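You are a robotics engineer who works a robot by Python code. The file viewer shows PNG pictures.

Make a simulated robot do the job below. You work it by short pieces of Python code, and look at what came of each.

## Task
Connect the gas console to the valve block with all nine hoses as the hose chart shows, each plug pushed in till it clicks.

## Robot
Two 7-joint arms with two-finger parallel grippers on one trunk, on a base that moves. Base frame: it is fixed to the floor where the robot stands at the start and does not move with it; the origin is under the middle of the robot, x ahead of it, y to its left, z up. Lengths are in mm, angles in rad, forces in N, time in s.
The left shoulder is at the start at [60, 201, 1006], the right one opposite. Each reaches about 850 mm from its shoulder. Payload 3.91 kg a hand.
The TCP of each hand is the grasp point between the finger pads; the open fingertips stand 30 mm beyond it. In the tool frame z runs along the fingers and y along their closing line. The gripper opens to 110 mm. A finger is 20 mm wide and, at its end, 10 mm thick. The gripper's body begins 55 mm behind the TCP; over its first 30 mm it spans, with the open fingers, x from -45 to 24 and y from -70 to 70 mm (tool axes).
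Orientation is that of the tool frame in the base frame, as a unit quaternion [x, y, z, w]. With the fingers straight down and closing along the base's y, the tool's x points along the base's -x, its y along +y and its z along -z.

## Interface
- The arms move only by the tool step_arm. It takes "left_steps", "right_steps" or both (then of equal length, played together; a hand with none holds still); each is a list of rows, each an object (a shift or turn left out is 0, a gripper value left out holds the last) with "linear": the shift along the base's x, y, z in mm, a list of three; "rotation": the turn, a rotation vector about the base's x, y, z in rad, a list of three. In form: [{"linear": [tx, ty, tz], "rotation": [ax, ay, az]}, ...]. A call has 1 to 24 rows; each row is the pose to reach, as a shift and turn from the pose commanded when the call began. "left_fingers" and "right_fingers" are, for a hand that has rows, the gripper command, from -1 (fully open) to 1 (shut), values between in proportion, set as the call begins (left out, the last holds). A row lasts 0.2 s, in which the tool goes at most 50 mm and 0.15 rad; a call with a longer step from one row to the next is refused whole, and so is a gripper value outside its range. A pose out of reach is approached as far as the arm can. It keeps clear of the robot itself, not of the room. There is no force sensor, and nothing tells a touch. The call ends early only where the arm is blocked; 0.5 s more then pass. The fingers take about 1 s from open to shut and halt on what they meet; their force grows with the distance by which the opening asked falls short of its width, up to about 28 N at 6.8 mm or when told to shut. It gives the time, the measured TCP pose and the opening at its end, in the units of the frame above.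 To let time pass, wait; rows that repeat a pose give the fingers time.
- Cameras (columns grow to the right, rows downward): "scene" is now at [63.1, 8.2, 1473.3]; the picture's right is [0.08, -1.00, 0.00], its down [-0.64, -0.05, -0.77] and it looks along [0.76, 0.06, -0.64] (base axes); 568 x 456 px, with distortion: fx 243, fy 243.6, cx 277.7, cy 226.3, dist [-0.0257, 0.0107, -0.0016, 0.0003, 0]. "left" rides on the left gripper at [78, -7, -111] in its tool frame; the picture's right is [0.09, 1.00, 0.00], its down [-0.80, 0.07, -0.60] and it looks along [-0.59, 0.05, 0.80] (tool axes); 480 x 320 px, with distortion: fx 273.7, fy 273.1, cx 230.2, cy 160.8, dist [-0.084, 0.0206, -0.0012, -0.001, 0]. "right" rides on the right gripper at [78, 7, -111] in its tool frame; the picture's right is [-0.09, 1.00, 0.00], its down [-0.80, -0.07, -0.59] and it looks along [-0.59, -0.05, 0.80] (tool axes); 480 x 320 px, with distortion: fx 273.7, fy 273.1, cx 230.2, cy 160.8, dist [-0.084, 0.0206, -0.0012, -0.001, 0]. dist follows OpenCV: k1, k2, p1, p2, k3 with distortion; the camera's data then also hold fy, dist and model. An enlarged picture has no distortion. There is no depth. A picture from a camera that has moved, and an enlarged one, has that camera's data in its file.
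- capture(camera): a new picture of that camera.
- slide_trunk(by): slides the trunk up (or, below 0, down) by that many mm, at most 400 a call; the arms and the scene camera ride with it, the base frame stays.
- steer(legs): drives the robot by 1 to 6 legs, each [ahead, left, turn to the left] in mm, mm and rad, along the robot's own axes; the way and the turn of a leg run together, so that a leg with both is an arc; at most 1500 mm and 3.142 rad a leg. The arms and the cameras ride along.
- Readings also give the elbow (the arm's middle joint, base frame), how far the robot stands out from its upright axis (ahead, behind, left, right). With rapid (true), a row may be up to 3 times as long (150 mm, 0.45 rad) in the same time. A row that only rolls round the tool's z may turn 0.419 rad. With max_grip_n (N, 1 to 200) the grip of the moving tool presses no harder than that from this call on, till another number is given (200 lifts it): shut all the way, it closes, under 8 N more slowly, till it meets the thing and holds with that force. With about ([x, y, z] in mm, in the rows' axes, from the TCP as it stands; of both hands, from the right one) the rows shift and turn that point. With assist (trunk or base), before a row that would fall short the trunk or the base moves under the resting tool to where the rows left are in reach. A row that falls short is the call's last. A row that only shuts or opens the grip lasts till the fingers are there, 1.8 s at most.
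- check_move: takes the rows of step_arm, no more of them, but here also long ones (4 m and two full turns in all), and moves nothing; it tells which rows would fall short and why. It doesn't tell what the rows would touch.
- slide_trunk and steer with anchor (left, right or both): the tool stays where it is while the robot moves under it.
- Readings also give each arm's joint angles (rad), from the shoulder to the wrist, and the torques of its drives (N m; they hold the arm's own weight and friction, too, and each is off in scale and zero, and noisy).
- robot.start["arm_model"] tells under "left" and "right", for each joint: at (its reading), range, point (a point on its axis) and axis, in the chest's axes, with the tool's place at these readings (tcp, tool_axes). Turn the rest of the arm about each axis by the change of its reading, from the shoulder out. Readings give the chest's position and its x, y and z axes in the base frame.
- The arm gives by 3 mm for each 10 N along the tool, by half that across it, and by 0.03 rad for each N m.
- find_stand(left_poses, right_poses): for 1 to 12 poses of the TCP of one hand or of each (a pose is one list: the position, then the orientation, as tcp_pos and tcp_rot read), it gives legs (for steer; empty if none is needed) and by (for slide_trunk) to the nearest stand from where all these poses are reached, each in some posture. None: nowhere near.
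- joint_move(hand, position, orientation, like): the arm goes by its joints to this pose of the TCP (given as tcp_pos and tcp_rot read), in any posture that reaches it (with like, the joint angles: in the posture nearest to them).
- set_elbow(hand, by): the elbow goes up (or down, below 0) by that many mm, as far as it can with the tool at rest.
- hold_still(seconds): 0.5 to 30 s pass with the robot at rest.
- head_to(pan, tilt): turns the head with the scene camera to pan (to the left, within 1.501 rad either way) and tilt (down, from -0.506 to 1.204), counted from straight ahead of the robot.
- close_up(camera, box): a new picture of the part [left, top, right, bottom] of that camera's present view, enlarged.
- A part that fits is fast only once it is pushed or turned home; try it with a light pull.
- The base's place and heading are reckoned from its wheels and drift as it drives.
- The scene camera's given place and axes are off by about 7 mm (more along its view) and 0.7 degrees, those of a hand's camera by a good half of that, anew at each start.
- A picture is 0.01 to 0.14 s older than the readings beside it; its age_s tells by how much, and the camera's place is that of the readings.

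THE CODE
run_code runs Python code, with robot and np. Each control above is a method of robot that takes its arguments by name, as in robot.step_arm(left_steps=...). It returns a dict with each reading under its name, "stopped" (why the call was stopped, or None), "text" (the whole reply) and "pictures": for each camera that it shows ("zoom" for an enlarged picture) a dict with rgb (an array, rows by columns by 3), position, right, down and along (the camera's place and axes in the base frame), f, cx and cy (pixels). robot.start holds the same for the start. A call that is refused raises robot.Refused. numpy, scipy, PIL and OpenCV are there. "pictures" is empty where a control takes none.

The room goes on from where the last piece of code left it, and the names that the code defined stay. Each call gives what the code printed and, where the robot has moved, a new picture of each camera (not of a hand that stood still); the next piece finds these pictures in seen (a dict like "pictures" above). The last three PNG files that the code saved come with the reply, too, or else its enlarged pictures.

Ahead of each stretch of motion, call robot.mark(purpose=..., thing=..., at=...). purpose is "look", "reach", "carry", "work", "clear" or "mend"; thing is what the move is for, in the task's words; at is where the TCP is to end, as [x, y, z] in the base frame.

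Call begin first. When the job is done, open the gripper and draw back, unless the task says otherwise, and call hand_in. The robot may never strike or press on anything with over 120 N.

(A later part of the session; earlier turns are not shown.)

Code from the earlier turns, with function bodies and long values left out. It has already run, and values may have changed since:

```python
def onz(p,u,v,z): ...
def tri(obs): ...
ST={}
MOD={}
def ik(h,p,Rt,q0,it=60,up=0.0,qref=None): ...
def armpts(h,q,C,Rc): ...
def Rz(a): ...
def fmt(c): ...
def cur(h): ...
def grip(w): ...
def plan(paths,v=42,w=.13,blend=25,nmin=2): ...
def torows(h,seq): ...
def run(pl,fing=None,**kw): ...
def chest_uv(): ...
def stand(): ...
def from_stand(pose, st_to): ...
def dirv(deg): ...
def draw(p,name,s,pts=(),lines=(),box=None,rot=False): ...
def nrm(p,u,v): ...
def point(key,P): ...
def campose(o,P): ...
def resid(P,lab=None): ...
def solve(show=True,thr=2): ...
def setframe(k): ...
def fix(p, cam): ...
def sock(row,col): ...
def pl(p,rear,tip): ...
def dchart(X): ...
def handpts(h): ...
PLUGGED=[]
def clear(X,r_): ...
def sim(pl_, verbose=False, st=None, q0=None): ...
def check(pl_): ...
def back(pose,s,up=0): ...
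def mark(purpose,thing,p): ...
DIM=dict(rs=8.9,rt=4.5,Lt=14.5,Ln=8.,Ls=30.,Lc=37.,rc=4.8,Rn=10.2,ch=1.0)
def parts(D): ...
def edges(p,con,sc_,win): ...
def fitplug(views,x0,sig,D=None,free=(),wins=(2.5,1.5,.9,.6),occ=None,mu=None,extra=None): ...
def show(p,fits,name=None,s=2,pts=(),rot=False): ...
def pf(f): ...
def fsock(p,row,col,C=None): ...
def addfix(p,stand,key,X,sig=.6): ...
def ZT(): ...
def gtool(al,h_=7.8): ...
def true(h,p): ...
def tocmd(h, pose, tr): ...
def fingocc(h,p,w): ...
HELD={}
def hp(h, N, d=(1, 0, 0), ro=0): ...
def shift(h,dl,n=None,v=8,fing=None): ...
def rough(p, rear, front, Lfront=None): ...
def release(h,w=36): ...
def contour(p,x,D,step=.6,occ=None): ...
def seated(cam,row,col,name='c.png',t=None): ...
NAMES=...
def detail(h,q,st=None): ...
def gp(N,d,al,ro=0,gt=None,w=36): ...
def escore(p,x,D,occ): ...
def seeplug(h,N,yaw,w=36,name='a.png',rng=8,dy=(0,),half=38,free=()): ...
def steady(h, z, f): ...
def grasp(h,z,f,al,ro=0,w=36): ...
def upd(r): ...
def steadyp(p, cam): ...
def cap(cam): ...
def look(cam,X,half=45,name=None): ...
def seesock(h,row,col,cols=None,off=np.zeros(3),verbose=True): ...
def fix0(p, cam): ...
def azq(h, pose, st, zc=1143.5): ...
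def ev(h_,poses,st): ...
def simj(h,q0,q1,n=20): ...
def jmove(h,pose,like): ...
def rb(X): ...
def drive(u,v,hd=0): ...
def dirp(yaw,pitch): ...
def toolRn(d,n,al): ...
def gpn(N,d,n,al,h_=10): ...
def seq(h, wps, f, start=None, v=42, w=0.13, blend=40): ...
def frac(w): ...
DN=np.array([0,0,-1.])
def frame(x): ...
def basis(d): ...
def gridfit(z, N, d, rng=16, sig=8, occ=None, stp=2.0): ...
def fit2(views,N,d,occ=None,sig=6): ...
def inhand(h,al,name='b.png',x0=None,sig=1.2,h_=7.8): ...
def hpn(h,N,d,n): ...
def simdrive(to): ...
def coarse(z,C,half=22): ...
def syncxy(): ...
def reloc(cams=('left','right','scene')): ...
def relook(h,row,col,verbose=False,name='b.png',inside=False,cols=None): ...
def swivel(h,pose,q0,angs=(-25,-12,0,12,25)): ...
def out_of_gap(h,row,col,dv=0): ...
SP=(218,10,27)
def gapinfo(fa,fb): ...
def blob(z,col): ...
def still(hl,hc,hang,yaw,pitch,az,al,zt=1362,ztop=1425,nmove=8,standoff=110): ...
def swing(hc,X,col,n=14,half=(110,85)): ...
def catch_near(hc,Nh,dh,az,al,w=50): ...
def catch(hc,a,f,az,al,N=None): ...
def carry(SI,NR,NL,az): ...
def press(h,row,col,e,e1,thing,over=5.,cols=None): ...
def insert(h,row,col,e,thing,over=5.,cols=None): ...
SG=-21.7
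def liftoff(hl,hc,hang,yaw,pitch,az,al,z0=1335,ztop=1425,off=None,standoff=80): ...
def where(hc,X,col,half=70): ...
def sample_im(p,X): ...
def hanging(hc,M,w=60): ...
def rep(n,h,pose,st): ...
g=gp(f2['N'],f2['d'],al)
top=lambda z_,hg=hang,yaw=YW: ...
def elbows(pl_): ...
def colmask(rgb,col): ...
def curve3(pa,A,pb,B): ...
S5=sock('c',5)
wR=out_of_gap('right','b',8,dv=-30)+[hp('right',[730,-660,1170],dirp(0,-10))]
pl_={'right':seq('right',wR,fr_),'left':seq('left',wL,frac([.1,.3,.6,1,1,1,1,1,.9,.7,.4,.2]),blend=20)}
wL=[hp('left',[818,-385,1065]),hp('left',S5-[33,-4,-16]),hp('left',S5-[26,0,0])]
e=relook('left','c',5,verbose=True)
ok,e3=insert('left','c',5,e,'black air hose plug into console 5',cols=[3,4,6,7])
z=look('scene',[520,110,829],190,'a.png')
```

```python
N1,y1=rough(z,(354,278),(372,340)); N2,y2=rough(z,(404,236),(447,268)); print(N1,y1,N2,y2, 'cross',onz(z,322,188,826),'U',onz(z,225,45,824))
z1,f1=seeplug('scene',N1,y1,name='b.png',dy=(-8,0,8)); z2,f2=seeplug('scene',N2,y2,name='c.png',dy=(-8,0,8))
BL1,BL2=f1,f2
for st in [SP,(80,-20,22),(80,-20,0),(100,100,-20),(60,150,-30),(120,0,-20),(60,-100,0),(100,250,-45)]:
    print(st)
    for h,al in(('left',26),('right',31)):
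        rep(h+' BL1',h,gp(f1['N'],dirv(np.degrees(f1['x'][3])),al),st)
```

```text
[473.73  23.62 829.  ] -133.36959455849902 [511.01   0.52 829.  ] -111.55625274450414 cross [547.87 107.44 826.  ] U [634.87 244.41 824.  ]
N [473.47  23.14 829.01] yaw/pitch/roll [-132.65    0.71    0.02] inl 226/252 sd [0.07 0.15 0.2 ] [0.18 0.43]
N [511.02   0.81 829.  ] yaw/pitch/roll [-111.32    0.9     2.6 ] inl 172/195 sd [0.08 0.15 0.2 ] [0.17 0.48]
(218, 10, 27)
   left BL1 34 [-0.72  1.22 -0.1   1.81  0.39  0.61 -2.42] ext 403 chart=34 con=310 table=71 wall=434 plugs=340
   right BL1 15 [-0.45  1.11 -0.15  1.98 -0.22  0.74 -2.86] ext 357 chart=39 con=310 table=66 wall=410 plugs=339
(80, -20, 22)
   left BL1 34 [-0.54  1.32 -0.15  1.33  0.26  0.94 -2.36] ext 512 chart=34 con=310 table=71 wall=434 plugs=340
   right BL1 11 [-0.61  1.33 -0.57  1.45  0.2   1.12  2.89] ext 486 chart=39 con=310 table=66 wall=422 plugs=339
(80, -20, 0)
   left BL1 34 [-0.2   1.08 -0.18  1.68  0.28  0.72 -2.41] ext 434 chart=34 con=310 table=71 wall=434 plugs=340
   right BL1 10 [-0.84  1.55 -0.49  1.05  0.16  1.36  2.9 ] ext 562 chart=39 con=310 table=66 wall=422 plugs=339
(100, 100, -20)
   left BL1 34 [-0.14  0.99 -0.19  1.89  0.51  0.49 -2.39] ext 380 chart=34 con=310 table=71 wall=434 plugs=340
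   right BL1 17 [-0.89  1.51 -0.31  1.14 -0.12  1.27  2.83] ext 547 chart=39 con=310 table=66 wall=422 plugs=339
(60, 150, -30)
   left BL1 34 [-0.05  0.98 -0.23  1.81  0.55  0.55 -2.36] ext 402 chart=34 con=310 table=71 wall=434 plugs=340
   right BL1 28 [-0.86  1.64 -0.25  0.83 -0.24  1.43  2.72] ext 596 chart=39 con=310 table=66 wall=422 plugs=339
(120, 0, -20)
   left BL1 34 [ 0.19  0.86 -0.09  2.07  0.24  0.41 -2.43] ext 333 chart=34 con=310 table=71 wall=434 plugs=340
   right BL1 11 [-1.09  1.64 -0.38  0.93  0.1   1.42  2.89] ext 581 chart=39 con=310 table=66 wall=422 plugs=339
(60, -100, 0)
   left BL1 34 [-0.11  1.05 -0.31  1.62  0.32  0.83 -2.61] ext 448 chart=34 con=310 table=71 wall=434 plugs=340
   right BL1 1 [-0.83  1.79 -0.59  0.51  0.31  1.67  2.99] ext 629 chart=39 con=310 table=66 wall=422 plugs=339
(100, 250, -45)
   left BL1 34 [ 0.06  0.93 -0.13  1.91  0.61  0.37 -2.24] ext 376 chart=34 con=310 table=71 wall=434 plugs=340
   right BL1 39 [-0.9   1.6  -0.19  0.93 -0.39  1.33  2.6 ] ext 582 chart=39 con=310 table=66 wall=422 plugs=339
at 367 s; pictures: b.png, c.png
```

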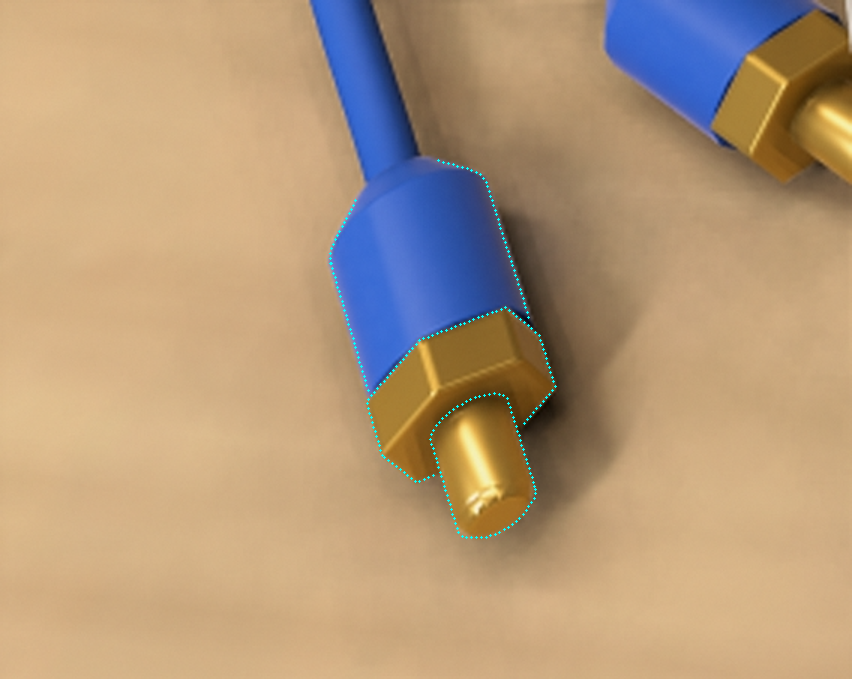

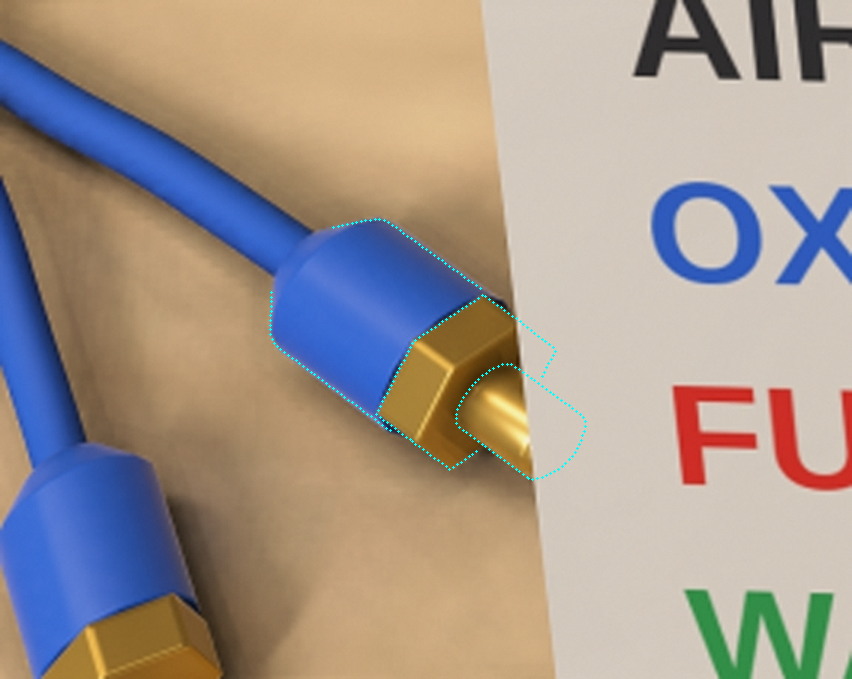

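```python
def held(al,h_=7.8):
    a=np.radians(al); dt=np.array([-np.cos(a),0,np.sin(a)]); return (gtool(al,h_)-SG*dt,dt)
HL=HELD['left']; HELD['left']=held(26)
hang=np.array([630,205.])
for st in [(100,110,-10),(110,80,-15),(100,40,-5),(130,20,0)]:
    print(st, 'leg',np.hypot(412-st[0],282-st[1])-287)
    rep('grasp','left',gp(f1['N'],dirv(-133),26),st)
    for yaw in (st[2]-15,):
        rep('top','left',hp('left',[*(hang+62*dirv(yaw)[:2]),1425],dirp(yaw,48)),st)
    for az in (30,45):
        gc=gpn([*hang,894],DN,dirv(az),31)
        rep('catch %d'%az,'right',gc,st); rep('standoff','right',back(gc,150,20),st)
HELD['left']=HL
```

```text
(100, 110, -10) leg 69.26956086648772
   grasp 33 [-0.26  1.1  -0.08  1.74  0.31  0.56 -2.17] ext 420 chart=33 con=309 table=71 wall=434 plugs=339
   top 60 [-0.04 -0.06  0.24  1.69 -0.38  0.32  0.07] ext 432 chart=376 con=500 table=269 wall=406 plugs=592
   catch 30 44 [-0.49  1.23  0.14  1.78  0.21 -0.72  2.56] ext 409 chart=109 con=344 table=101 wall=428 plugs=374
   standoff 14 [-0.78  0.79 -0.1   2.3   0.18 -0.77  2.86] ext 265 chart=106 con=405 table=198 wall=540 plugs=411
   catch 45 27 [-0.36  1.2   0.15  1.75 -0.28 -0.53  2.73] ext 417 chart=65 con=323 table=101 wall=406 plugs=352
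   standoff 30 [-0.58  0.74 -0.2   2.24  2.57  0.66  0.02] ext 286 chart=55 con=351 table=198 wall=497 plugs=360
(110, 80, -15) leg 76.32905196254262
   grasp 33 [-0.2   1.01 -0.19  1.89  0.49  0.51 -2.41] ext 382 chart=33 con=309 table=71 wall=434 plugs=339
   top 60 [ 0.08 -0.21  0.13  1.73  0.27  0.41 -0.62] ext 421 chart=379 con=505 table=269 wall=400 plugs=597
   catch 30 22 [-0.79  1.29 -0.03  1.69  0.22 -0.64  2.78] ext 432 chart=109 con=344 table=101 wall=428 plugs=374
   standoff 15 [-0.92  0.86 -0.07  2.22  0.27 -0.73  2.85] ext 290 chart=106 con=405 table=198 wall=540 plugs=411
   catch 45 33 [-0.49  1.28  0.19  1.67 -0.18 -0.5   2.67] ext 437 chart=65 con=323 table=101 wall=406 plugs=352
   standoff 21 [-0.74  0.82 -0.19  2.17  2.65  0.64  0.04] ext 303 chart=55 con=351 table=198 wall=497 plugs=360
(100, 40, -5) leg 107.85187095922441
   grasp 33 [-0.3   1.08 -0.23  1.77  0.45  0.63 -2.43] ext 412 chart=33 con=309 table=71 wall=434 plugs=339
   top 60 [-0.05 -0.06  0.15  1.66 -0.15  0.33 -0.19] ext 440 chart=371 con=495 table=269 wall=411 plugs=587
   catch 30 26 [-0.74  1.27 -0.06  1.69  0.36 -0.67  2.74] ext 433 chart=109 con=344 table=101 wall=428 plugs=374
   standoff 16 [-0.96  0.87 -0.13  2.21  0.43 -0.75  2.84] ext 293 chart=106 con=405 table=198 wall=540 plugs=411
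   catch 45 25 [-0.51  1.24  0.07  1.68 -0.1  -0.56  2.76] ext 433 chart=65 con=323 table=101 wall=406 plugs=352
   standoff 16 [-1.02  0.88 -0.54  2.21 -0.45 -0.75 -2.84] ext 294 chart=55 con=351 table=198 wall=497 plugs=360
(130, 20, 0) leg 97.92596690792374
   grasp 33 [-0.34  1.08 -0.2   1.83  0.44  0.59 -2.46] ext 396 chart=33 con=309 table=71 wall=434 plugs=339
   top 60 [-0.01 -0.08  0.27  1.7  -0.37  0.32  0.06] ext 429 chart=365 con=489 table=269 wall=417 plugs=583
   catch 30 16 [-0.83  1.26 -0.13  1.78  0.44 -0.73  2.84] ext 410 chart=109 con=344 table=101 wall=428 plugs=374
   standoff 28 [-1.12  0.87 -0.22  2.27 -2.58  0.78 -0.22] ext 275 chart=106 con=405 table=198 wall=540 plugs=411
   catch 45 38 [-0.46  1.22  0.13  1.8   0.06 -0.67  2.62] ext 405 chart=65 con=323 table=101 wall=406 plugs=352
   standoff 15 [-1.13  0.88 -0.59  2.31 -0.29 -0.8  -2.86] ext 262 chart=55 con=351 table=198 wall=497 plugs=360
at 367 s; pictures: none, as the robot has not moved
```

```python
HL=HELD['left']; HELD['left']=held(26)
def rep2(n,h,pose,st,q0):
    C=np.array([st[0]+2,st[1],1143.5]); Rc=Rz(np.radians(st[2])); q,e=ik(h,Rc.T@(pose[0]-C),Rc.T@pose[1],np.array(q0,float),it=60,up=.3)
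    rng=MOD[h]['rng']; print('  ',n,'e %.1f lim %.2f'%(e,np.minimum(q-rng[:,0],rng[:,1]-q).min()),q,fmt(clear(*armpts(h,q,C,Rc)))); return q
print(MOD['right']['rng'].T)
qm=[0.13,0.98,0.59,1.59,-1.41,1.2,-0.64]
for st in [(70,240,-25),(70,170,-22),(90,120,-20)]:
    print(st, 'leg',np.hypot(412-st[0],282-st[1])-287)
    rep('grasp','left',gp(f1['N'],dirv(-133),26),st)
    rep('top','left',hp('left',[*(hang+62*dirv(st[2]-10)[:2]),1425],dirp(st[2]-10,48)),st)
    for az in (40,50):
        gc=gpn([*hang,894],DN,dirv(az),31)
        rep2('catch %d'%az,'right',gc,st,qm); rep2('standoff','right',back(gc,120,30),st,qm)
HELD['left']=HL
for st in [(218,-20,45),(180,-60,40),(150,-100,45)]:
    print(st); rep2('grasp','right',gp(f1['N'],dirv(-133),31),st,[-0.45,1.11,-0.15,1.98,-0.22,0.74,-2.86])
```

```text
[[-2.25 -1.47 -2.57  0.03 -2.86 -2.01 -3.  ]
 [ 2.25  2.06  2.57  2.65  2.86  2.01  3.  ]]
(70, 240, -25) leg 57.569296368669484
   grasp 33 [-0.22  1.14 -0.09  1.57  0.35  0.59 -1.98] ext 461 chart=33 con=309 table=71 wall=434 plugs=339
   top 60 [-0.08 -0.03  0.19  1.65 -0.61  0.33  0.29] ext 441 chart=383 con=511 table=269 wall=394 plugs=602
   catch 40 e 0.0 lim 0.11 [ 0.08  1.43  0.73  1.59 -2.76  0.24 -1.71] chart=81 con=331 table=101 wall=413 plugs=362
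   standoff e 0.0 lim 0.13 [ 0.26  1.03  0.78  1.96 -2.73  0.2  -1.59] chart=74 con=359 table=192 wall=492 plugs=371
   catch 50 e 0.0 lim 0.41 [ 0.05  1.38  0.63  1.49 -2.45 -0.04 -2.04] chart=49 con=313 table=101 wall=399 plugs=342
   standoff e 0.0 lim 0.51 [-0.21  0.86  0.07  1.81 -1.64 -0.5  -2.49] chart=43 con=327 table=192 wall=465 plugs=339
(70, 170, -22) leg 72.87219953755806
   grasp 33 [-0.15  1.07 -0.1   1.69  0.34  0.56 -2.11] ext 432 chart=33 con=309 table=71 wall=434 plugs=339
   top 60 [ 0.05 -0.1   0.19  1.68 -0.22  0.32 -0.11] ext 435 chart=381 con=507 table=269 wall=397 plugs=599
   catch 40 e 0.0 lim 0.03 [-0.04  1.45  0.69  1.58 -2.83  0.36 -1.52] chart=81 con=331 table=101 wall=413 plugs=362
   standoff e 0.0 lim 0.06 [ 0.1   1.05  0.73  1.99 -2.8   0.37 -1.39] chart=74 con=359 table=192 wall=492 plugs=371
   catch 50 e 0.0 lim 0.16 [-0.02  1.44  0.68  1.5  -2.7   0.11 -1.76] chart=49 con=313 table=101 wall=399 plugs=342
   standoff e 0.0 lim 0.18 [ 0.16  1.06  0.73  1.87 -2.68  0.07 -1.66] chart=43 con=327 table=192 wall=465 plugs=339
(90, 120, -20) leg 73.45526768241297
   grasp 33 [-0.09  1.01 -0.08  1.82  0.3   0.5  -2.18] ext 398 chart=33 con=309 table=71 wall=434 plugs=339
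   top 60 [ 0.11 -0.19  0.17  1.73  0.05  0.35 -0.38] ext 423 chart=379 con=505 table=269 wall=400 plugs=597
   catch 40 e 6.0 lim 0.01 [-0.15  1.45  0.65  1.62 -2.85  0.48 -1.37] chart=81 con=331 table=100 wall=414 plugs=361
   standoff e 0.3 lim 0.01 [-0.07  1.03  0.65  2.05 -2.85  0.51 -1.18] chart=74 con=359 table=192 wall=492 plugs=371
   catch 50 e 0.0 lim 0.09 [-0.06  1.47  0.71  1.56 -2.77  0.26 -1.66] chart=49 con=313 table=101 wall=399 plugs=342
   standoff e 0.0 lim 0.12 [ 0.1   1.08  0.75  1.95 -2.74  0.24 -1.54] chart=43 con=327 table=192 wall=465 plugs=339
(218, -20, 45)
   grasp e 0.0 lim 0.17 [-0.24  1.02 -0.21  2.12 -0.17  0.61 -2.83] chart=38 con=309 table=66 wall=385 plugs=339
(180, -60, 40)
   grasp e 0.0 lim 0.15 [-0.27  1.08 -0.16  1.87 -0.18  0.82 -2.85] chart=38 con=309 table=66 wall=421 plugs=339
(150, -100, 45)
   grasp e 0.0 lim 0.15 [-0.18  1.07 -0.15  1.75 -0.19  0.91 -2.86] chart=38 con=309 table=66 wall=422 plugs=339
at 367 s; pictures: none, as the robot has not moved
```

```python
SP3=(180,-40,30)
qg=rep2('grasp','right',gp(f1['N'],dirv(-133),31),SP3,[-0.45,1.11,-0.15,1.98,-0.22,0.74,-2.86])
gc=gpn([620,230,894],DN,dirv(-50),26); rep2('catch','left',gc,SP3,[-0.13,0.98,-0.59,1.59,1.41,1.2,0.64])
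tL=from_stand(gpn([520,400,1150],DN,dirv(-50),26),SP3)
tR=from_stand(gp([520,70,1185],dirv(170),31),SP3); print(tL[0],tR[0])
pl_=plan({'left':[back(cur('left'),70),back(cur('left'),150,20),tL],'right':[tR]},v=45,w=.14,blend=45)
Q=sim(pl_); print(Q); check(pl_)
```

```text
grasp e 0.0 lim 0.15 [-0.38  1.14 -0.12  1.79 -0.22  0.89 -2.86] chart=38 con=309 table=66 wall=422 plugs=339
   catch e 0.0 lim 0.90 [-0.14  1.1  -0.39  1.66  1.5   1.1   0.45] chart=264 con=483 table=92 wall=412 plugs=514
[ 715.3  -255.53 1181.34] [ 586.2  -586.4  1208.07]
21 rows: l.chart=43@1 l.con=33@0 l.table=247@0 l.wall=223@0 l.plugs=87@0 l.ik=-0@5 l.lim=34@20 r.chart=202@20 r.con=186@20 r.table=268@0 r.wall=322@20 r.plugs=268@12 r.ik=-0@15 r.lim=39@20 b.arms=106@3
{'left': array([-0.15,  0.6 , -0.79,  1.43,  1.11,  1.67,  0.97]), 'right': array([-0.26,  0.37,  0.05,  1.54,  0.12,  1.62, -2.07])}
every row is in reach
at 367 s; pictures: scene
```

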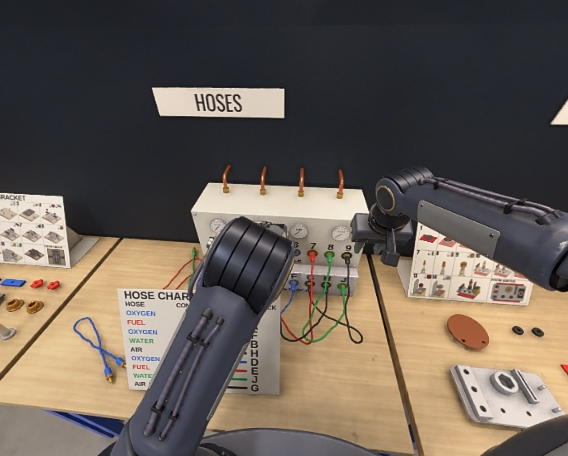

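```python
mark('clear','black air hose plug in console 5',tL[0]); release('left',36); run(pl_,fing={'left':grip(60),'right':grip(27)})
if simdrive(SP3)>25:
    mark('reach','blue oxygen hose plug',gp([520,70,1185],dirv(170),31)[0]); drive(*SP3); syncxy()
    look('scene',[520,110,829],200,'a.png')
```

```text
left tcp [ 824.4  -430.02 1014.5 ] err [ 0.43 -0.52 -0.02] [-0.39  0.23 -0.1 ] w 35.9 q [-0.8   1.03 -0.8   1.5   0.45  0.4  -0.04] t 367.8
left tcp [ 715.88 -256.5  1181.2 ] err [ 0.58 -0.98 -0.14] [-0.19 -0.09  0.21] w 59.6 q [-0.23  0.64 -0.94  1.44  1.19  1.73  0.94] t 373.0
right tcp [ 586.97 -586.67 1208.3 ] err [ 0.77 -0.26  0.23] [ 0.05 -0.09  0.1 ] w 27.3 q [-0.09  0.37  0.27  1.54  0.06  1.61 -2.02] t 373.0
l.chart=87 l.con=104 l.table=267 l.wall=271 l.plugs=162 r.chart=61 r.con=154 r.table=267 r.wall=286 r.plugs=256 legL=110 legR=37
left carried cmd - measured [ 0.69 -4.88  0.84] [ 0.18  0.2  -0.17]
right carried cmd - measured [ 2.19 -3.41  2.27] [-0.21  0.04  0.05]
drive None [176.42 -40.2   30.16] 376.1
at 376 s; pictures: scene, right, left, a.png
```

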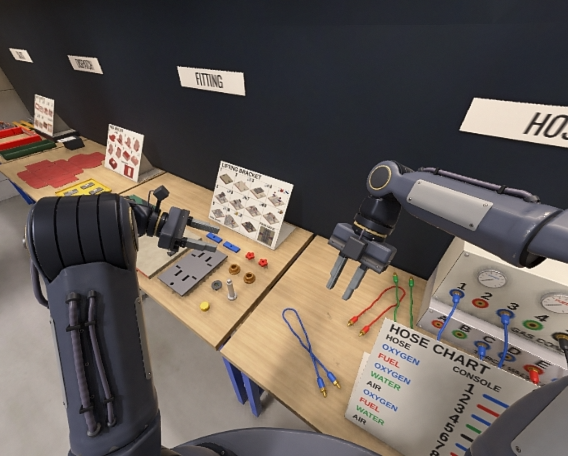

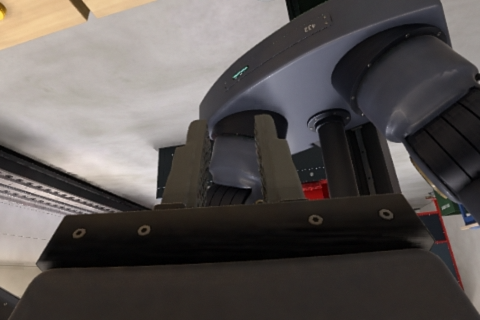

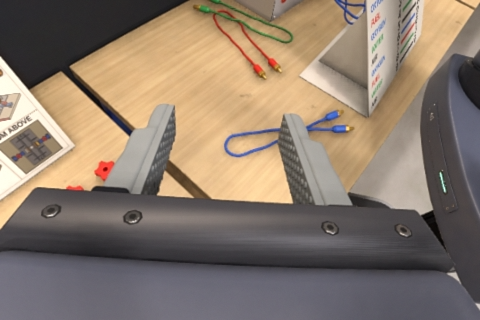

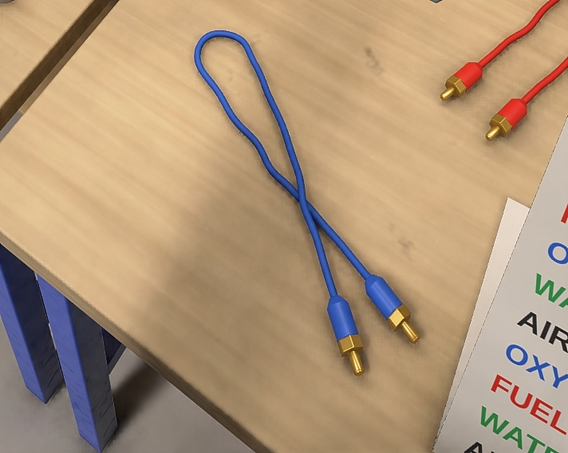

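```python
z1,f1=seeplug('scene',BL1['N'],-133,name='b.png',rng=12); z2,f2=seeplug('scene',BL2['N'],-111,name='c.png',rng=12); gapinfo(f1,f2)
zc=look('scene',[520,-20,900],200); draw(zc,'a.png',1.5,pts=[[447,-29,820],[601,-29,1087],[641,-29,822],[524,-29,953]])
al=31; yw=np.degrees(f1['x'][3]); g=gp(f1['N'],dirv(yw),al,w=27)
pl_=plan({'right':[(back(g,150,20)[0],gp(f1['N'],dirv(yw-8),al)[1]),back(g,38)]},v=42,blend=40); Q=sim(pl_); print(Q['right'],detail('right',Q['right']))
print(robot.check_move(right_steps=torows('right',pl_['right']+[back(g,20),g]))['text'])
```

```text
N [473.85  27.67 829.01] yaw/pitch/roll [-132.21    1.16    0.51] inl 257/258 sd [0.08 0.05 0.2 ] [0.21 0.62]
N [511.52   5.42 829.01] yaw/pitch/roll [-110.97    1.2     2.12] inl 243/260 sd [0.09 0.06 0.2 ] [0.27 0.62]
14 other plug at s=4.2 lateral 47.9
0 other plug at s=-8.8 lateral 42.9
-8 other plug at s=-16.3 lateral 40.0
-20 other plug at s=-27.5 lateral 35.6
-30 other plug at s=-36.8 lateral 32.0
-36 other plug at s=-42.4 lateral 29.8
Traceback (most recent call last):
  File "code147", line 2, in <module>
    zc=look('scene',[520,-20,900],200); draw(zc,'a.png',1.5,pts=[[447,-29,820],[601,-29,1087],[641,-29,822],[524,-29,953]])
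                                        ~~~~^^^^^^^^^^^^^^^^^^^^^^^^^^^^^^^^^^^^^^^^^^^^^^^^^^^^^^^^^^^^^^^^^^^^^^^^^^^^^^^
  File "code18", line 6, in draw
    for X,col in pts:
        ^^^^^
ValueError: too many values to unpack (expected 2)
at 376 s; pictures: b.png, c.png
```

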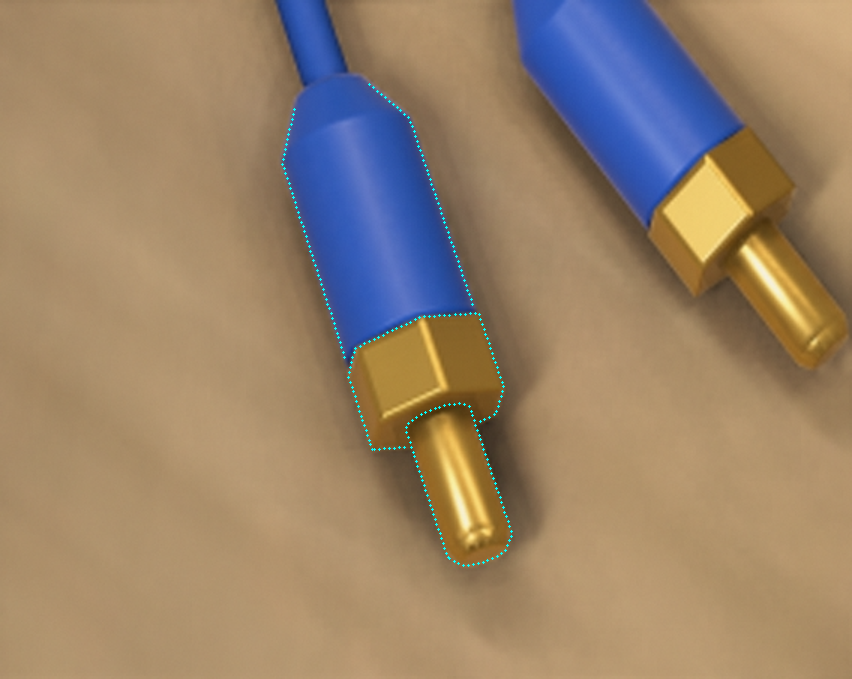

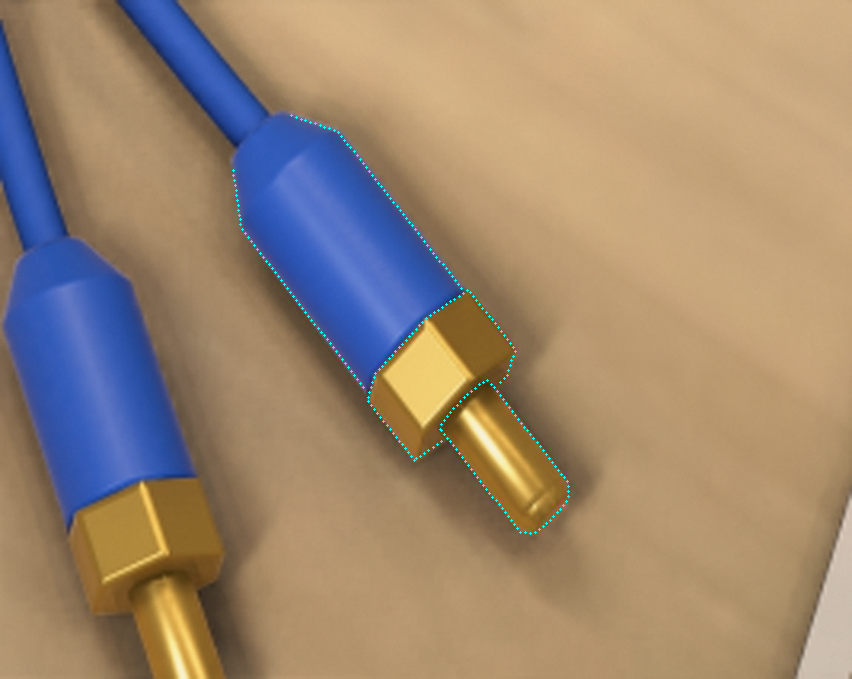

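```python
draw(zc,'a.png',1.5,pts=[(np.array(x,float),(255,0,255)) for x in[[447,-29,820],[601,-29,1087],[641,-29,822],[524,-29,953]]])
al=31; yw=np.degrees(f1['x'][3]); g=gp(f1['N'],dirv(yw),al,w=27)
pl_=plan({'right':[(back(g,150,20)[0],gp(f1['N'],dirv(yw-8),al)[1]),back(g,38)]},v=42,blend=40); Q=sim(pl_); print(Q['right'],detail('right',Q['right']))
print(robot.check_move(right_steps=torows('right',pl_['right']+[back(g,20),g]))['text'])
```

```text
11 rows: r.chart=59@10 r.con=261@0 r.table=99@10 r.wall=331@1 r.plugs=335@4 r.ik=-0@9 r.lim=23@10 b.arms=264@6
[-0.3   1.07  0.01  1.73 -0.33  1.04 -2.77] body=59 nose=79 fore3=94 fore2=96 | elbow [ 562.  -20. 1325.]
every row is in reach
at 376 s; pictures: scene, a.png
```

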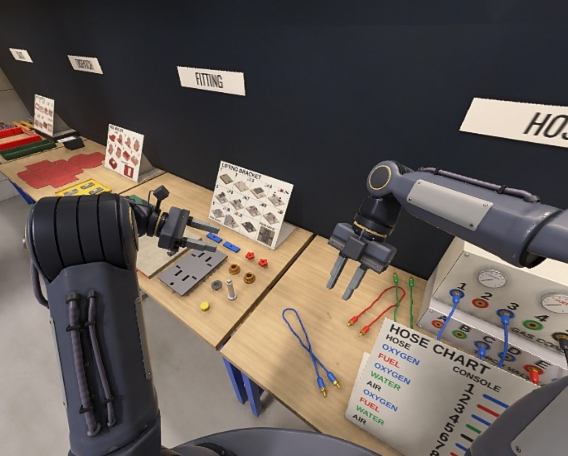

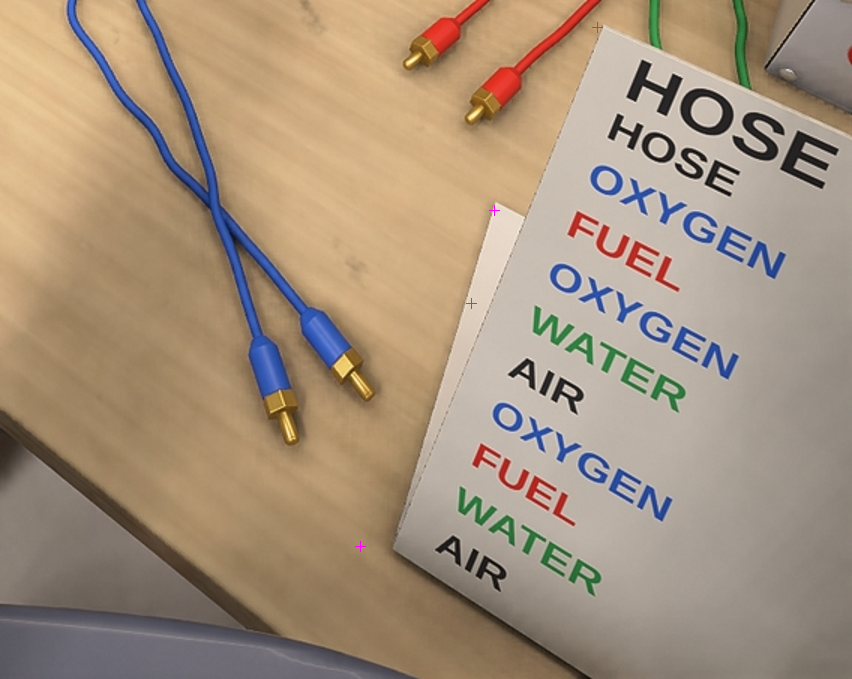

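```python
print(onz(zc,394/1.5,548/1.5,820),onz(zc,495/1.5,203/1.5,822))
mark('reach','blue oxygen hose plug',g[0]); run(pl_)
zr,fr=seeplug('right',f1['N'],yw,w=27,rng=6); print(detail('right',np.array(ST['right_joint angles'])))
```

```text
[455.76 -43.44 820.  ] [645.32 -28.48 822.  ]
right tcp [510.2   67.49 885.5 ] err [0.88 0.72 0.85] [0.19 0.08 0.09] w 27.3 q [-0.12  1.08  0.25  1.74 -0.55  1.11 -2.6 ] t 378.8
N [474.12  26.5  829.14] yaw/pitch/roll [-132.78    0.62    0.1 ] inl 165/184 sd [0.26 0.27 0.19] [0.28 0.41]
body=57 fore3=75 fore4=76 nose=78 | elbow [ 598.  -54. 1302.]
at 379 s; pictures: scene, right, a.png
```

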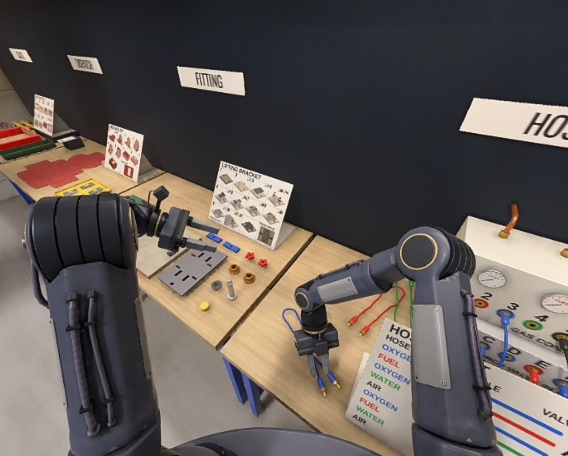

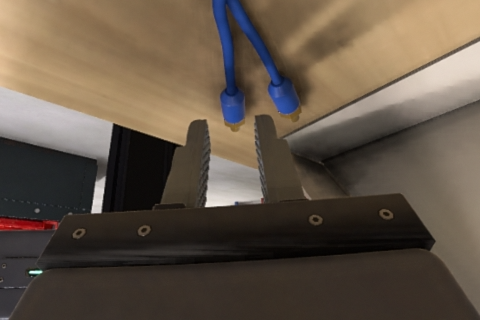

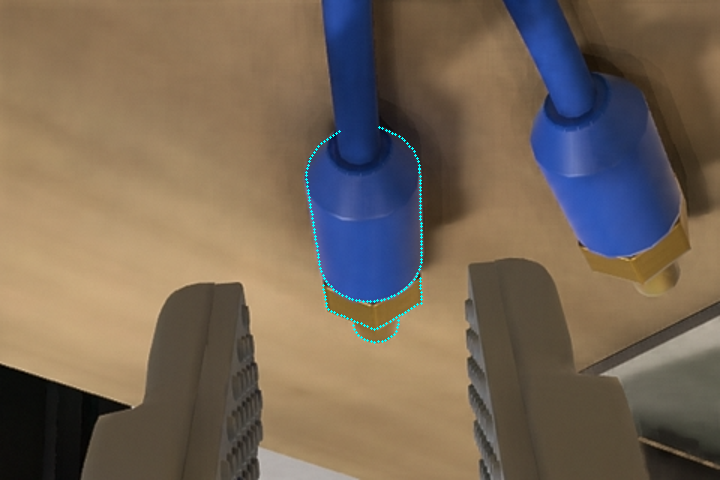

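```python
grasp('right',zr,fr,al,w=27); zi,fi=inhand('right',al)
N0=fi['N']; hang=np.array([670,265.]); YW=48
def top(z_,hg,yaw): return hp('right',[*(np.array(hg)+62*dirv(yaw)[:2]),z_],dirp(yaw,48))
wR=[hp('right',N0+[22,26,60],dirp(224,5)),hp('right',[540,140,1020],dirp(195,18)),hp('right',[590,240,1150],dirp(140,30)),hp('right',[660,295,1250],dirp(90,42)),top(1325,hang,YW)]
gc=gpn([620,215,894],DN,dirv(-50),26)
pl_=plan({'right':wR,'left':[back(gc,220,50)]},v=40,w=.14,blend=60); Q=sim(pl_); print(Q); check(pl_)
```

```text
4 rows: r.chart=44@3 r.con=268@0 r.table=66@3 r.wall=389@0 r.plugs=329@2 r.ik=-0@2 r.lim=35@3 b.arms=293@0
right tcp [497.9   51.35 852.  ] err [-0.33 -0.98  0.56] [-0.03  0.26  0.22] w 27.3 q [-0.1   1.14  0.21  1.78 -0.59  1.01 -2.57] t 379.9
right tcp [497.68  51.63 852.5 ] err [-0.55 -0.69  1.06] [-0.03  0.26  0.22] w 15.6 q [-0.1   1.14  0.21  1.78 -0.59  1.01 -2.57] t 380.9
inl 97/110 in hand N [-15.65  -0.02  36.69] was [-16.6    0.    36.88] tilt 30.8 yaw -0.4 | world d [-0.682, -0.732, 0.006]
26 rows: l.chart=422@25 l.con=692@25 l.table=239@25 l.wall=517@0 l.plugs=708@25 l.ik=-0@11 l.lim=28@0 r.chart=51@0 r.con=231@14 r.table=79@0 r.wall=225@10 r.plugs=315@12 r.ik=-0@1 r.lim=17@24 b.arms=223@25
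{'left': array([-0.05,  0.66, -0.67,  1.7 ,  1.11,  1.48,  0.66]), 'right': array([-1.3 ,  0.7 , -1.08,  1.65,  2.67,  0.18, -2.42])}
every row is in reach
at 381 s; pictures: scene, right, b.png
```

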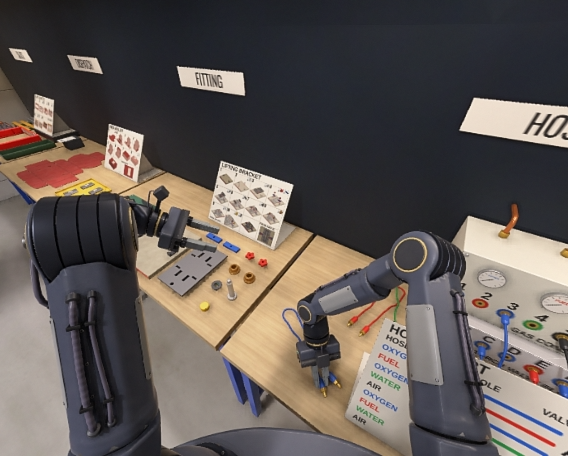

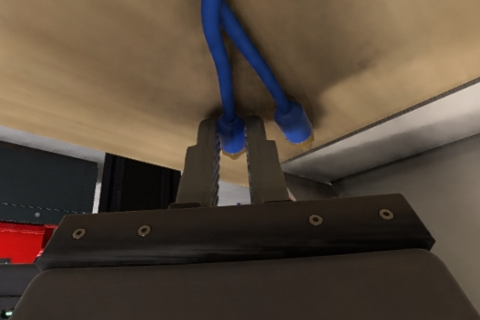

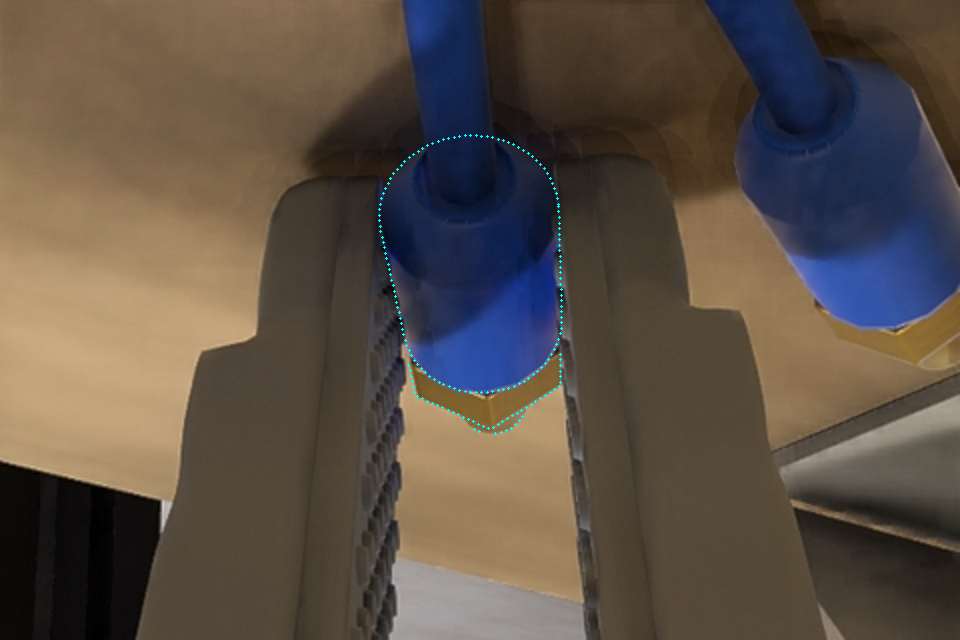

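```python
C,Rc=chest_uv()
def trace(pl_,h,up_=.04):
    q=np.array(ST[h+'_joint angles'])
    for i,(p,Rm) in enumerate(pl_[h]):
        q,e=ik(h,Rc.T@(p-C),Rc.T@Rm,q,it=16,up=up_)
        if i%2==1 or i==len(pl_[h])-1: print(i,q,round(e,1))
YW=68; PT_=42
def top(z_,hg,yaw): return hp('right',[*(np.array(hg)+62*dirv(yaw)[:2]),z_],dirp(yaw,PT_))
hang=np.array([665,260.])
wR=[hp('right',N0+[22,26,60],dirp(224,5)),hp('right',[540,140,1020],dirp(195,15)),hp('right',[590,240,1150],dirp(145,26)),hp('right',[650,295,1250],dirp(100,36)),top(1325,hang,YW)]
pl_=plan({'right':wR,'left':[back(gc,220,50)]},v=40,w=.145,blend=60); Q=sim(pl_); trace(pl_,'right'); check(pl_)
```

```text
23 rows: l.chart=422@22 l.con=692@22 l.table=239@22 l.wall=517@0 l.plugs=708@22 l.ik=-0@1 l.lim=28@0 r.chart=51@0 r.con=251@13 r.table=79@0 r.wall=226@10 r.plugs=321@0 r.ik=-0@18 r.lim=32@6 b.arms=245@22
1 [-0.14  1.08  0.2   1.65 -0.42  1.21 -2.64] 0.0
3 [-0.17  1.04  0.17  1.44 -0.2   1.46 -2.62] 0.0
5 [-0.18  1.02  0.11  1.23  0.02  1.65 -2.49] 0.0
7 [-0.17  0.98  0.06  1.14  0.23  1.69 -2.32] 0.0
9 [-0.17  0.92  0.02  1.13  0.43  1.64 -2.15] 0.0
11 [-0.18  0.84 -0.03  1.16  0.6   1.54 -1.98] 0.0
13 [-0.2   0.73 -0.07  1.26  0.76  1.35 -1.87] 0.0
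15 [-0.24  0.62 -0.11  1.38  0.9   1.13 -1.78] 0.0
17 [-0.32  0.52 -0.15  1.48  1.03  0.86 -1.7 ] 0.0
19 [-0.45  0.44 -0.18  1.56  1.13  0.55 -1.6 ] 0.0
21 [-0.62  0.41 -0.25  1.58  1.14  0.24 -1.44] 0.0
22 [-0.67  0.41 -0.29  1.58  1.12  0.19 -1.39] 0.0
every row is in reach
at 381 s; pictures: scene
```

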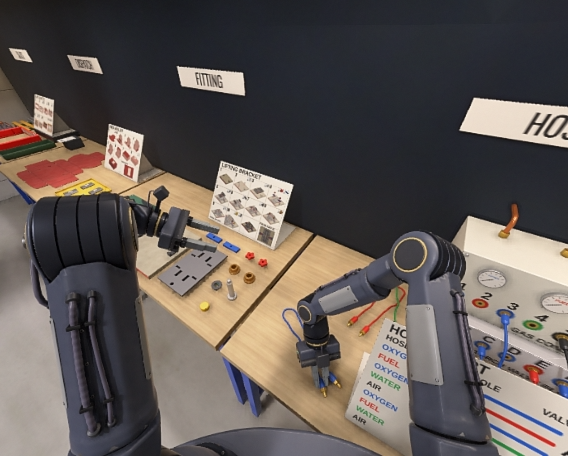

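```python
YW=70; PT_=35
wR=[hp('right',N0+[22,26,60],dirp(224,5)),hp('right',[540,140,1020],dirp(195,15)),hp('right',[590,240,1150],dirp(145,24)),hp('right',[650,295,1250],dirp(100,31)),top(1322,hang,YW)]
pl_=plan({'right':wR,'left':[back(gc,220,50)]},v=40,w=.145,blend=60); Q=sim(pl_); print(Q)
if check(pl_):
    mark('carry','blue oxygen hose',wR[-1][0]); run(pl_)
    a=look('left',[610,190,840],170,'a.png'); b=look('scene',[610,190,840],200,'b.png')
```

```text
23 rows: l.chart=422@22 l.con=692@22 l.table=239@22 l.wall=517@0 l.plugs=708@22 l.ik=-0@1 l.lim=28@0 r.chart=51@0 r.con=260@0 r.table=79@0 r.wall=230@11 r.plugs=321@0 r.ik=-0@9 r.lim=32@7 b.arms=251@22
{'left': array([-0.05,  0.67, -0.69,  1.7 ,  1.12,  1.48,  0.66]), 'right': array([-0.82,  0.45, -0.5 ,  1.48,  0.75,  0.38, -0.96])}
every row is in reach
right tcp [ 671.81  280.67 1323.6 ] err [-0.73 -0.12  0.87] [-0.23 -0.19 -0.17] w 15.6 q [-0.59  0.41 -0.16  1.48  0.34  0.32 -0.65] t 386.6
left tcp [ 479.55  383.2  1072.7 ] err [0.37 0.37 0.92] [-0.26 -0.07 -0.26] w 59.6 q [-0.18  0.75 -0.88  1.7   1.22  1.59  0.61] t 386.6
at 387 s; pictures: scene, right, left, a.png, b.png
```

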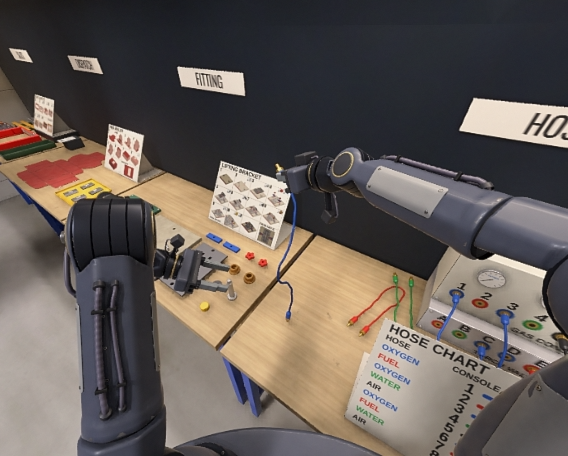

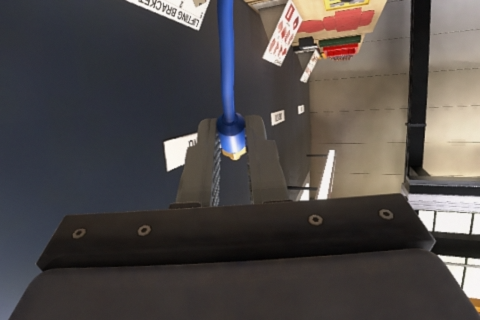

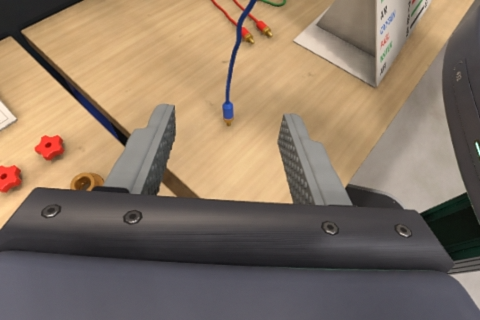

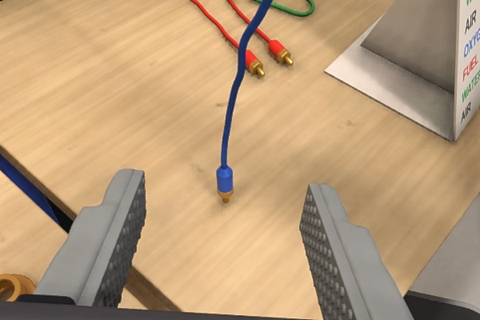

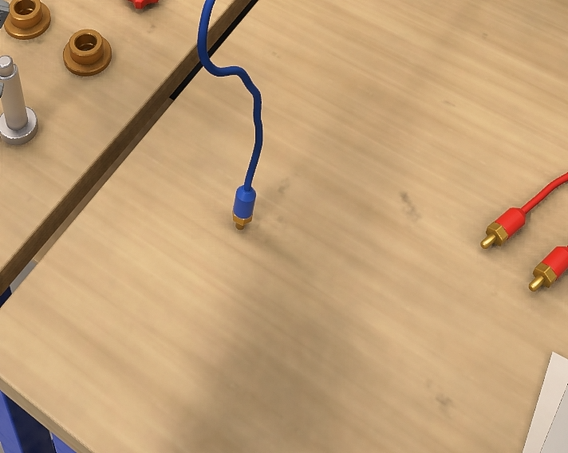

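```python
M,e_=tri([(a,225,180),(b,244,199)]); T_,e2=tri([(a,225,203),(b,239,228)]); print(M,e_,T_,e2)
d0=(T_-M)/np.linalg.norm(T_-M); a2,b2=look('left',M+10*d0,42),look('scene',M+10*d0,42)
fh=fit2([a2,b2],T_-14*d0,d0,occ=[fingocc('left',a2,60),None]); fh['ims'][0].save('a.png'); fh['ims'][1].save('b.png')
print('lean',np.degrees(np.arccos(-fh['d'][2])),'azimuth',np.degrees(np.arctan2(fh['d'][1],fh['d'][0])))
print('bolt',onz(b,17,125,822),'bush',onz(b,88,55,825))
```

```text
[601.51 226.11 855.54] [1.1326960519248146, 1.1326960519248348] [596.68 226.29 818.2 ] [0.1582526494878092, 0.1582526494878903]
[598.67 225.38 835.35] [-0.16  0.01 -0.99] 383 406
lean 9.165653441326459 azimuth 175.1623722930429
bolt [563.56 451.14 822.  ] bush [661.8  446.69 825.  ]
at 387 s; pictures: a.png, b.png
```

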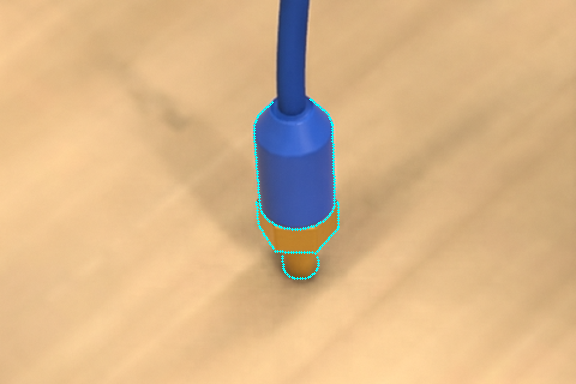

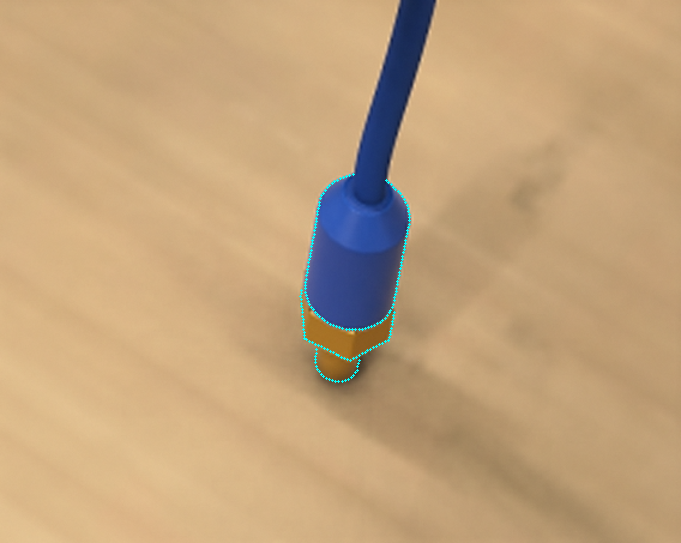

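```python
AZ=-50; gc=gpn(fh['N'],fh['d'],dirv(AZ),26,h_=10)
pl_=plan({'left':[back(gc,110,25),back(gc,42,4),gc]},v=35,blend=30); Q=sim(pl_); print(Q['left'])
X,r_=armpts('left',Q['left'],*chest_uv()); zc_=X[:,2]-r_-820; o={}
for n,v in zip(NAMES,zc_): o[n]=min(o.get(n,1e9),v)
print({k:round(v) for k,v in sorted(o.items(),key=lambda kv:kv[1])[:7]})
print('bolt',(np.linalg.norm(X[:,:2]-[564,451],axis=1)-r_).min(), gc[0], np.degrees(np.arcsin(gc[1][2,2])))
```

```text
10 rows: l.chart=259@9 l.con=482@9 l.table=42@9 l.wall=420@9 l.plugs=518@9 l.ik=-0@1 l.lim=45@0 b.arms=144@9
[-0.19  1.23 -0.48  1.6   1.5   1.1   0.55]
{'nose': 42, 'body': 51, 'flange': 73, 'link1': 83, 'link2': 88, 'wrist': 106, 'fore0': 145}
bolt 50.208913814328454 [590.22 241.38 868.67] -32.212962390587656
at 387 s; pictures: none, as the robot has not moved
```

```python
mark('reach','loose plug of the blue oxygen hose',gc[0])
pl_=plan({'left':[back(gc,110,25),back(gc,42,2)]},v=38,blend=30); run(pl_,fing={'left':grip(50)})
a2,b2=look('left',fh['N']+[0,0,10],42),look('scene',fh['N']+[0,0,10],42)
fh2=fit2([a2,b2],fh['N'],fh['d'],occ=[fingocc('left',a2,50),None]); fh2['ims'][0].save('a.png'); fh2['ims'][1].save('b.png')
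if fh2['inl']>.8*fh2['n'] and np.linalg.norm(fh2['N']-fh['N'])<5: zi,fi=catch('left',a2,fh2,AZ,26)
```

```text
left tcp [568.21 269.67 892.5 ] err [-1.19 -0.51 -0.56] [ 0.03 -0.01 -0.14] w 49.9 q [-0.26  1.2  -0.66  1.65  1.53  1.26  0.55] t 388.9
[597.71 224.94 837.15] [-0.15  0.   -0.99] 365 402
left tcp [592.4  241.85 869.7 ] err [ 0.41 -0.93  0.3 ] [0.05 0.04 0.12] w 33.3 q [-0.28  1.28 -0.61  1.6   1.61  1.21  0.54] t 390.2
left tcp [592.5  241.82 869.9 ] err [ 0.5  -0.96  0.5 ] [ 0.01 -0.01  0.1 ] w 15.5 q [-0.28  1.28 -0.61  1.6   1.6   1.21  0.55] t 390.9
inl 107/119 in hand N [-20.09   0.03  34.33] was [-18.81   0.    32.93] tilt 26.2 yaw -0.0 | world d [-0.154, 0.002, -0.988]
at 391 s; pictures: scene, left, a.png, b.png, c.png
```

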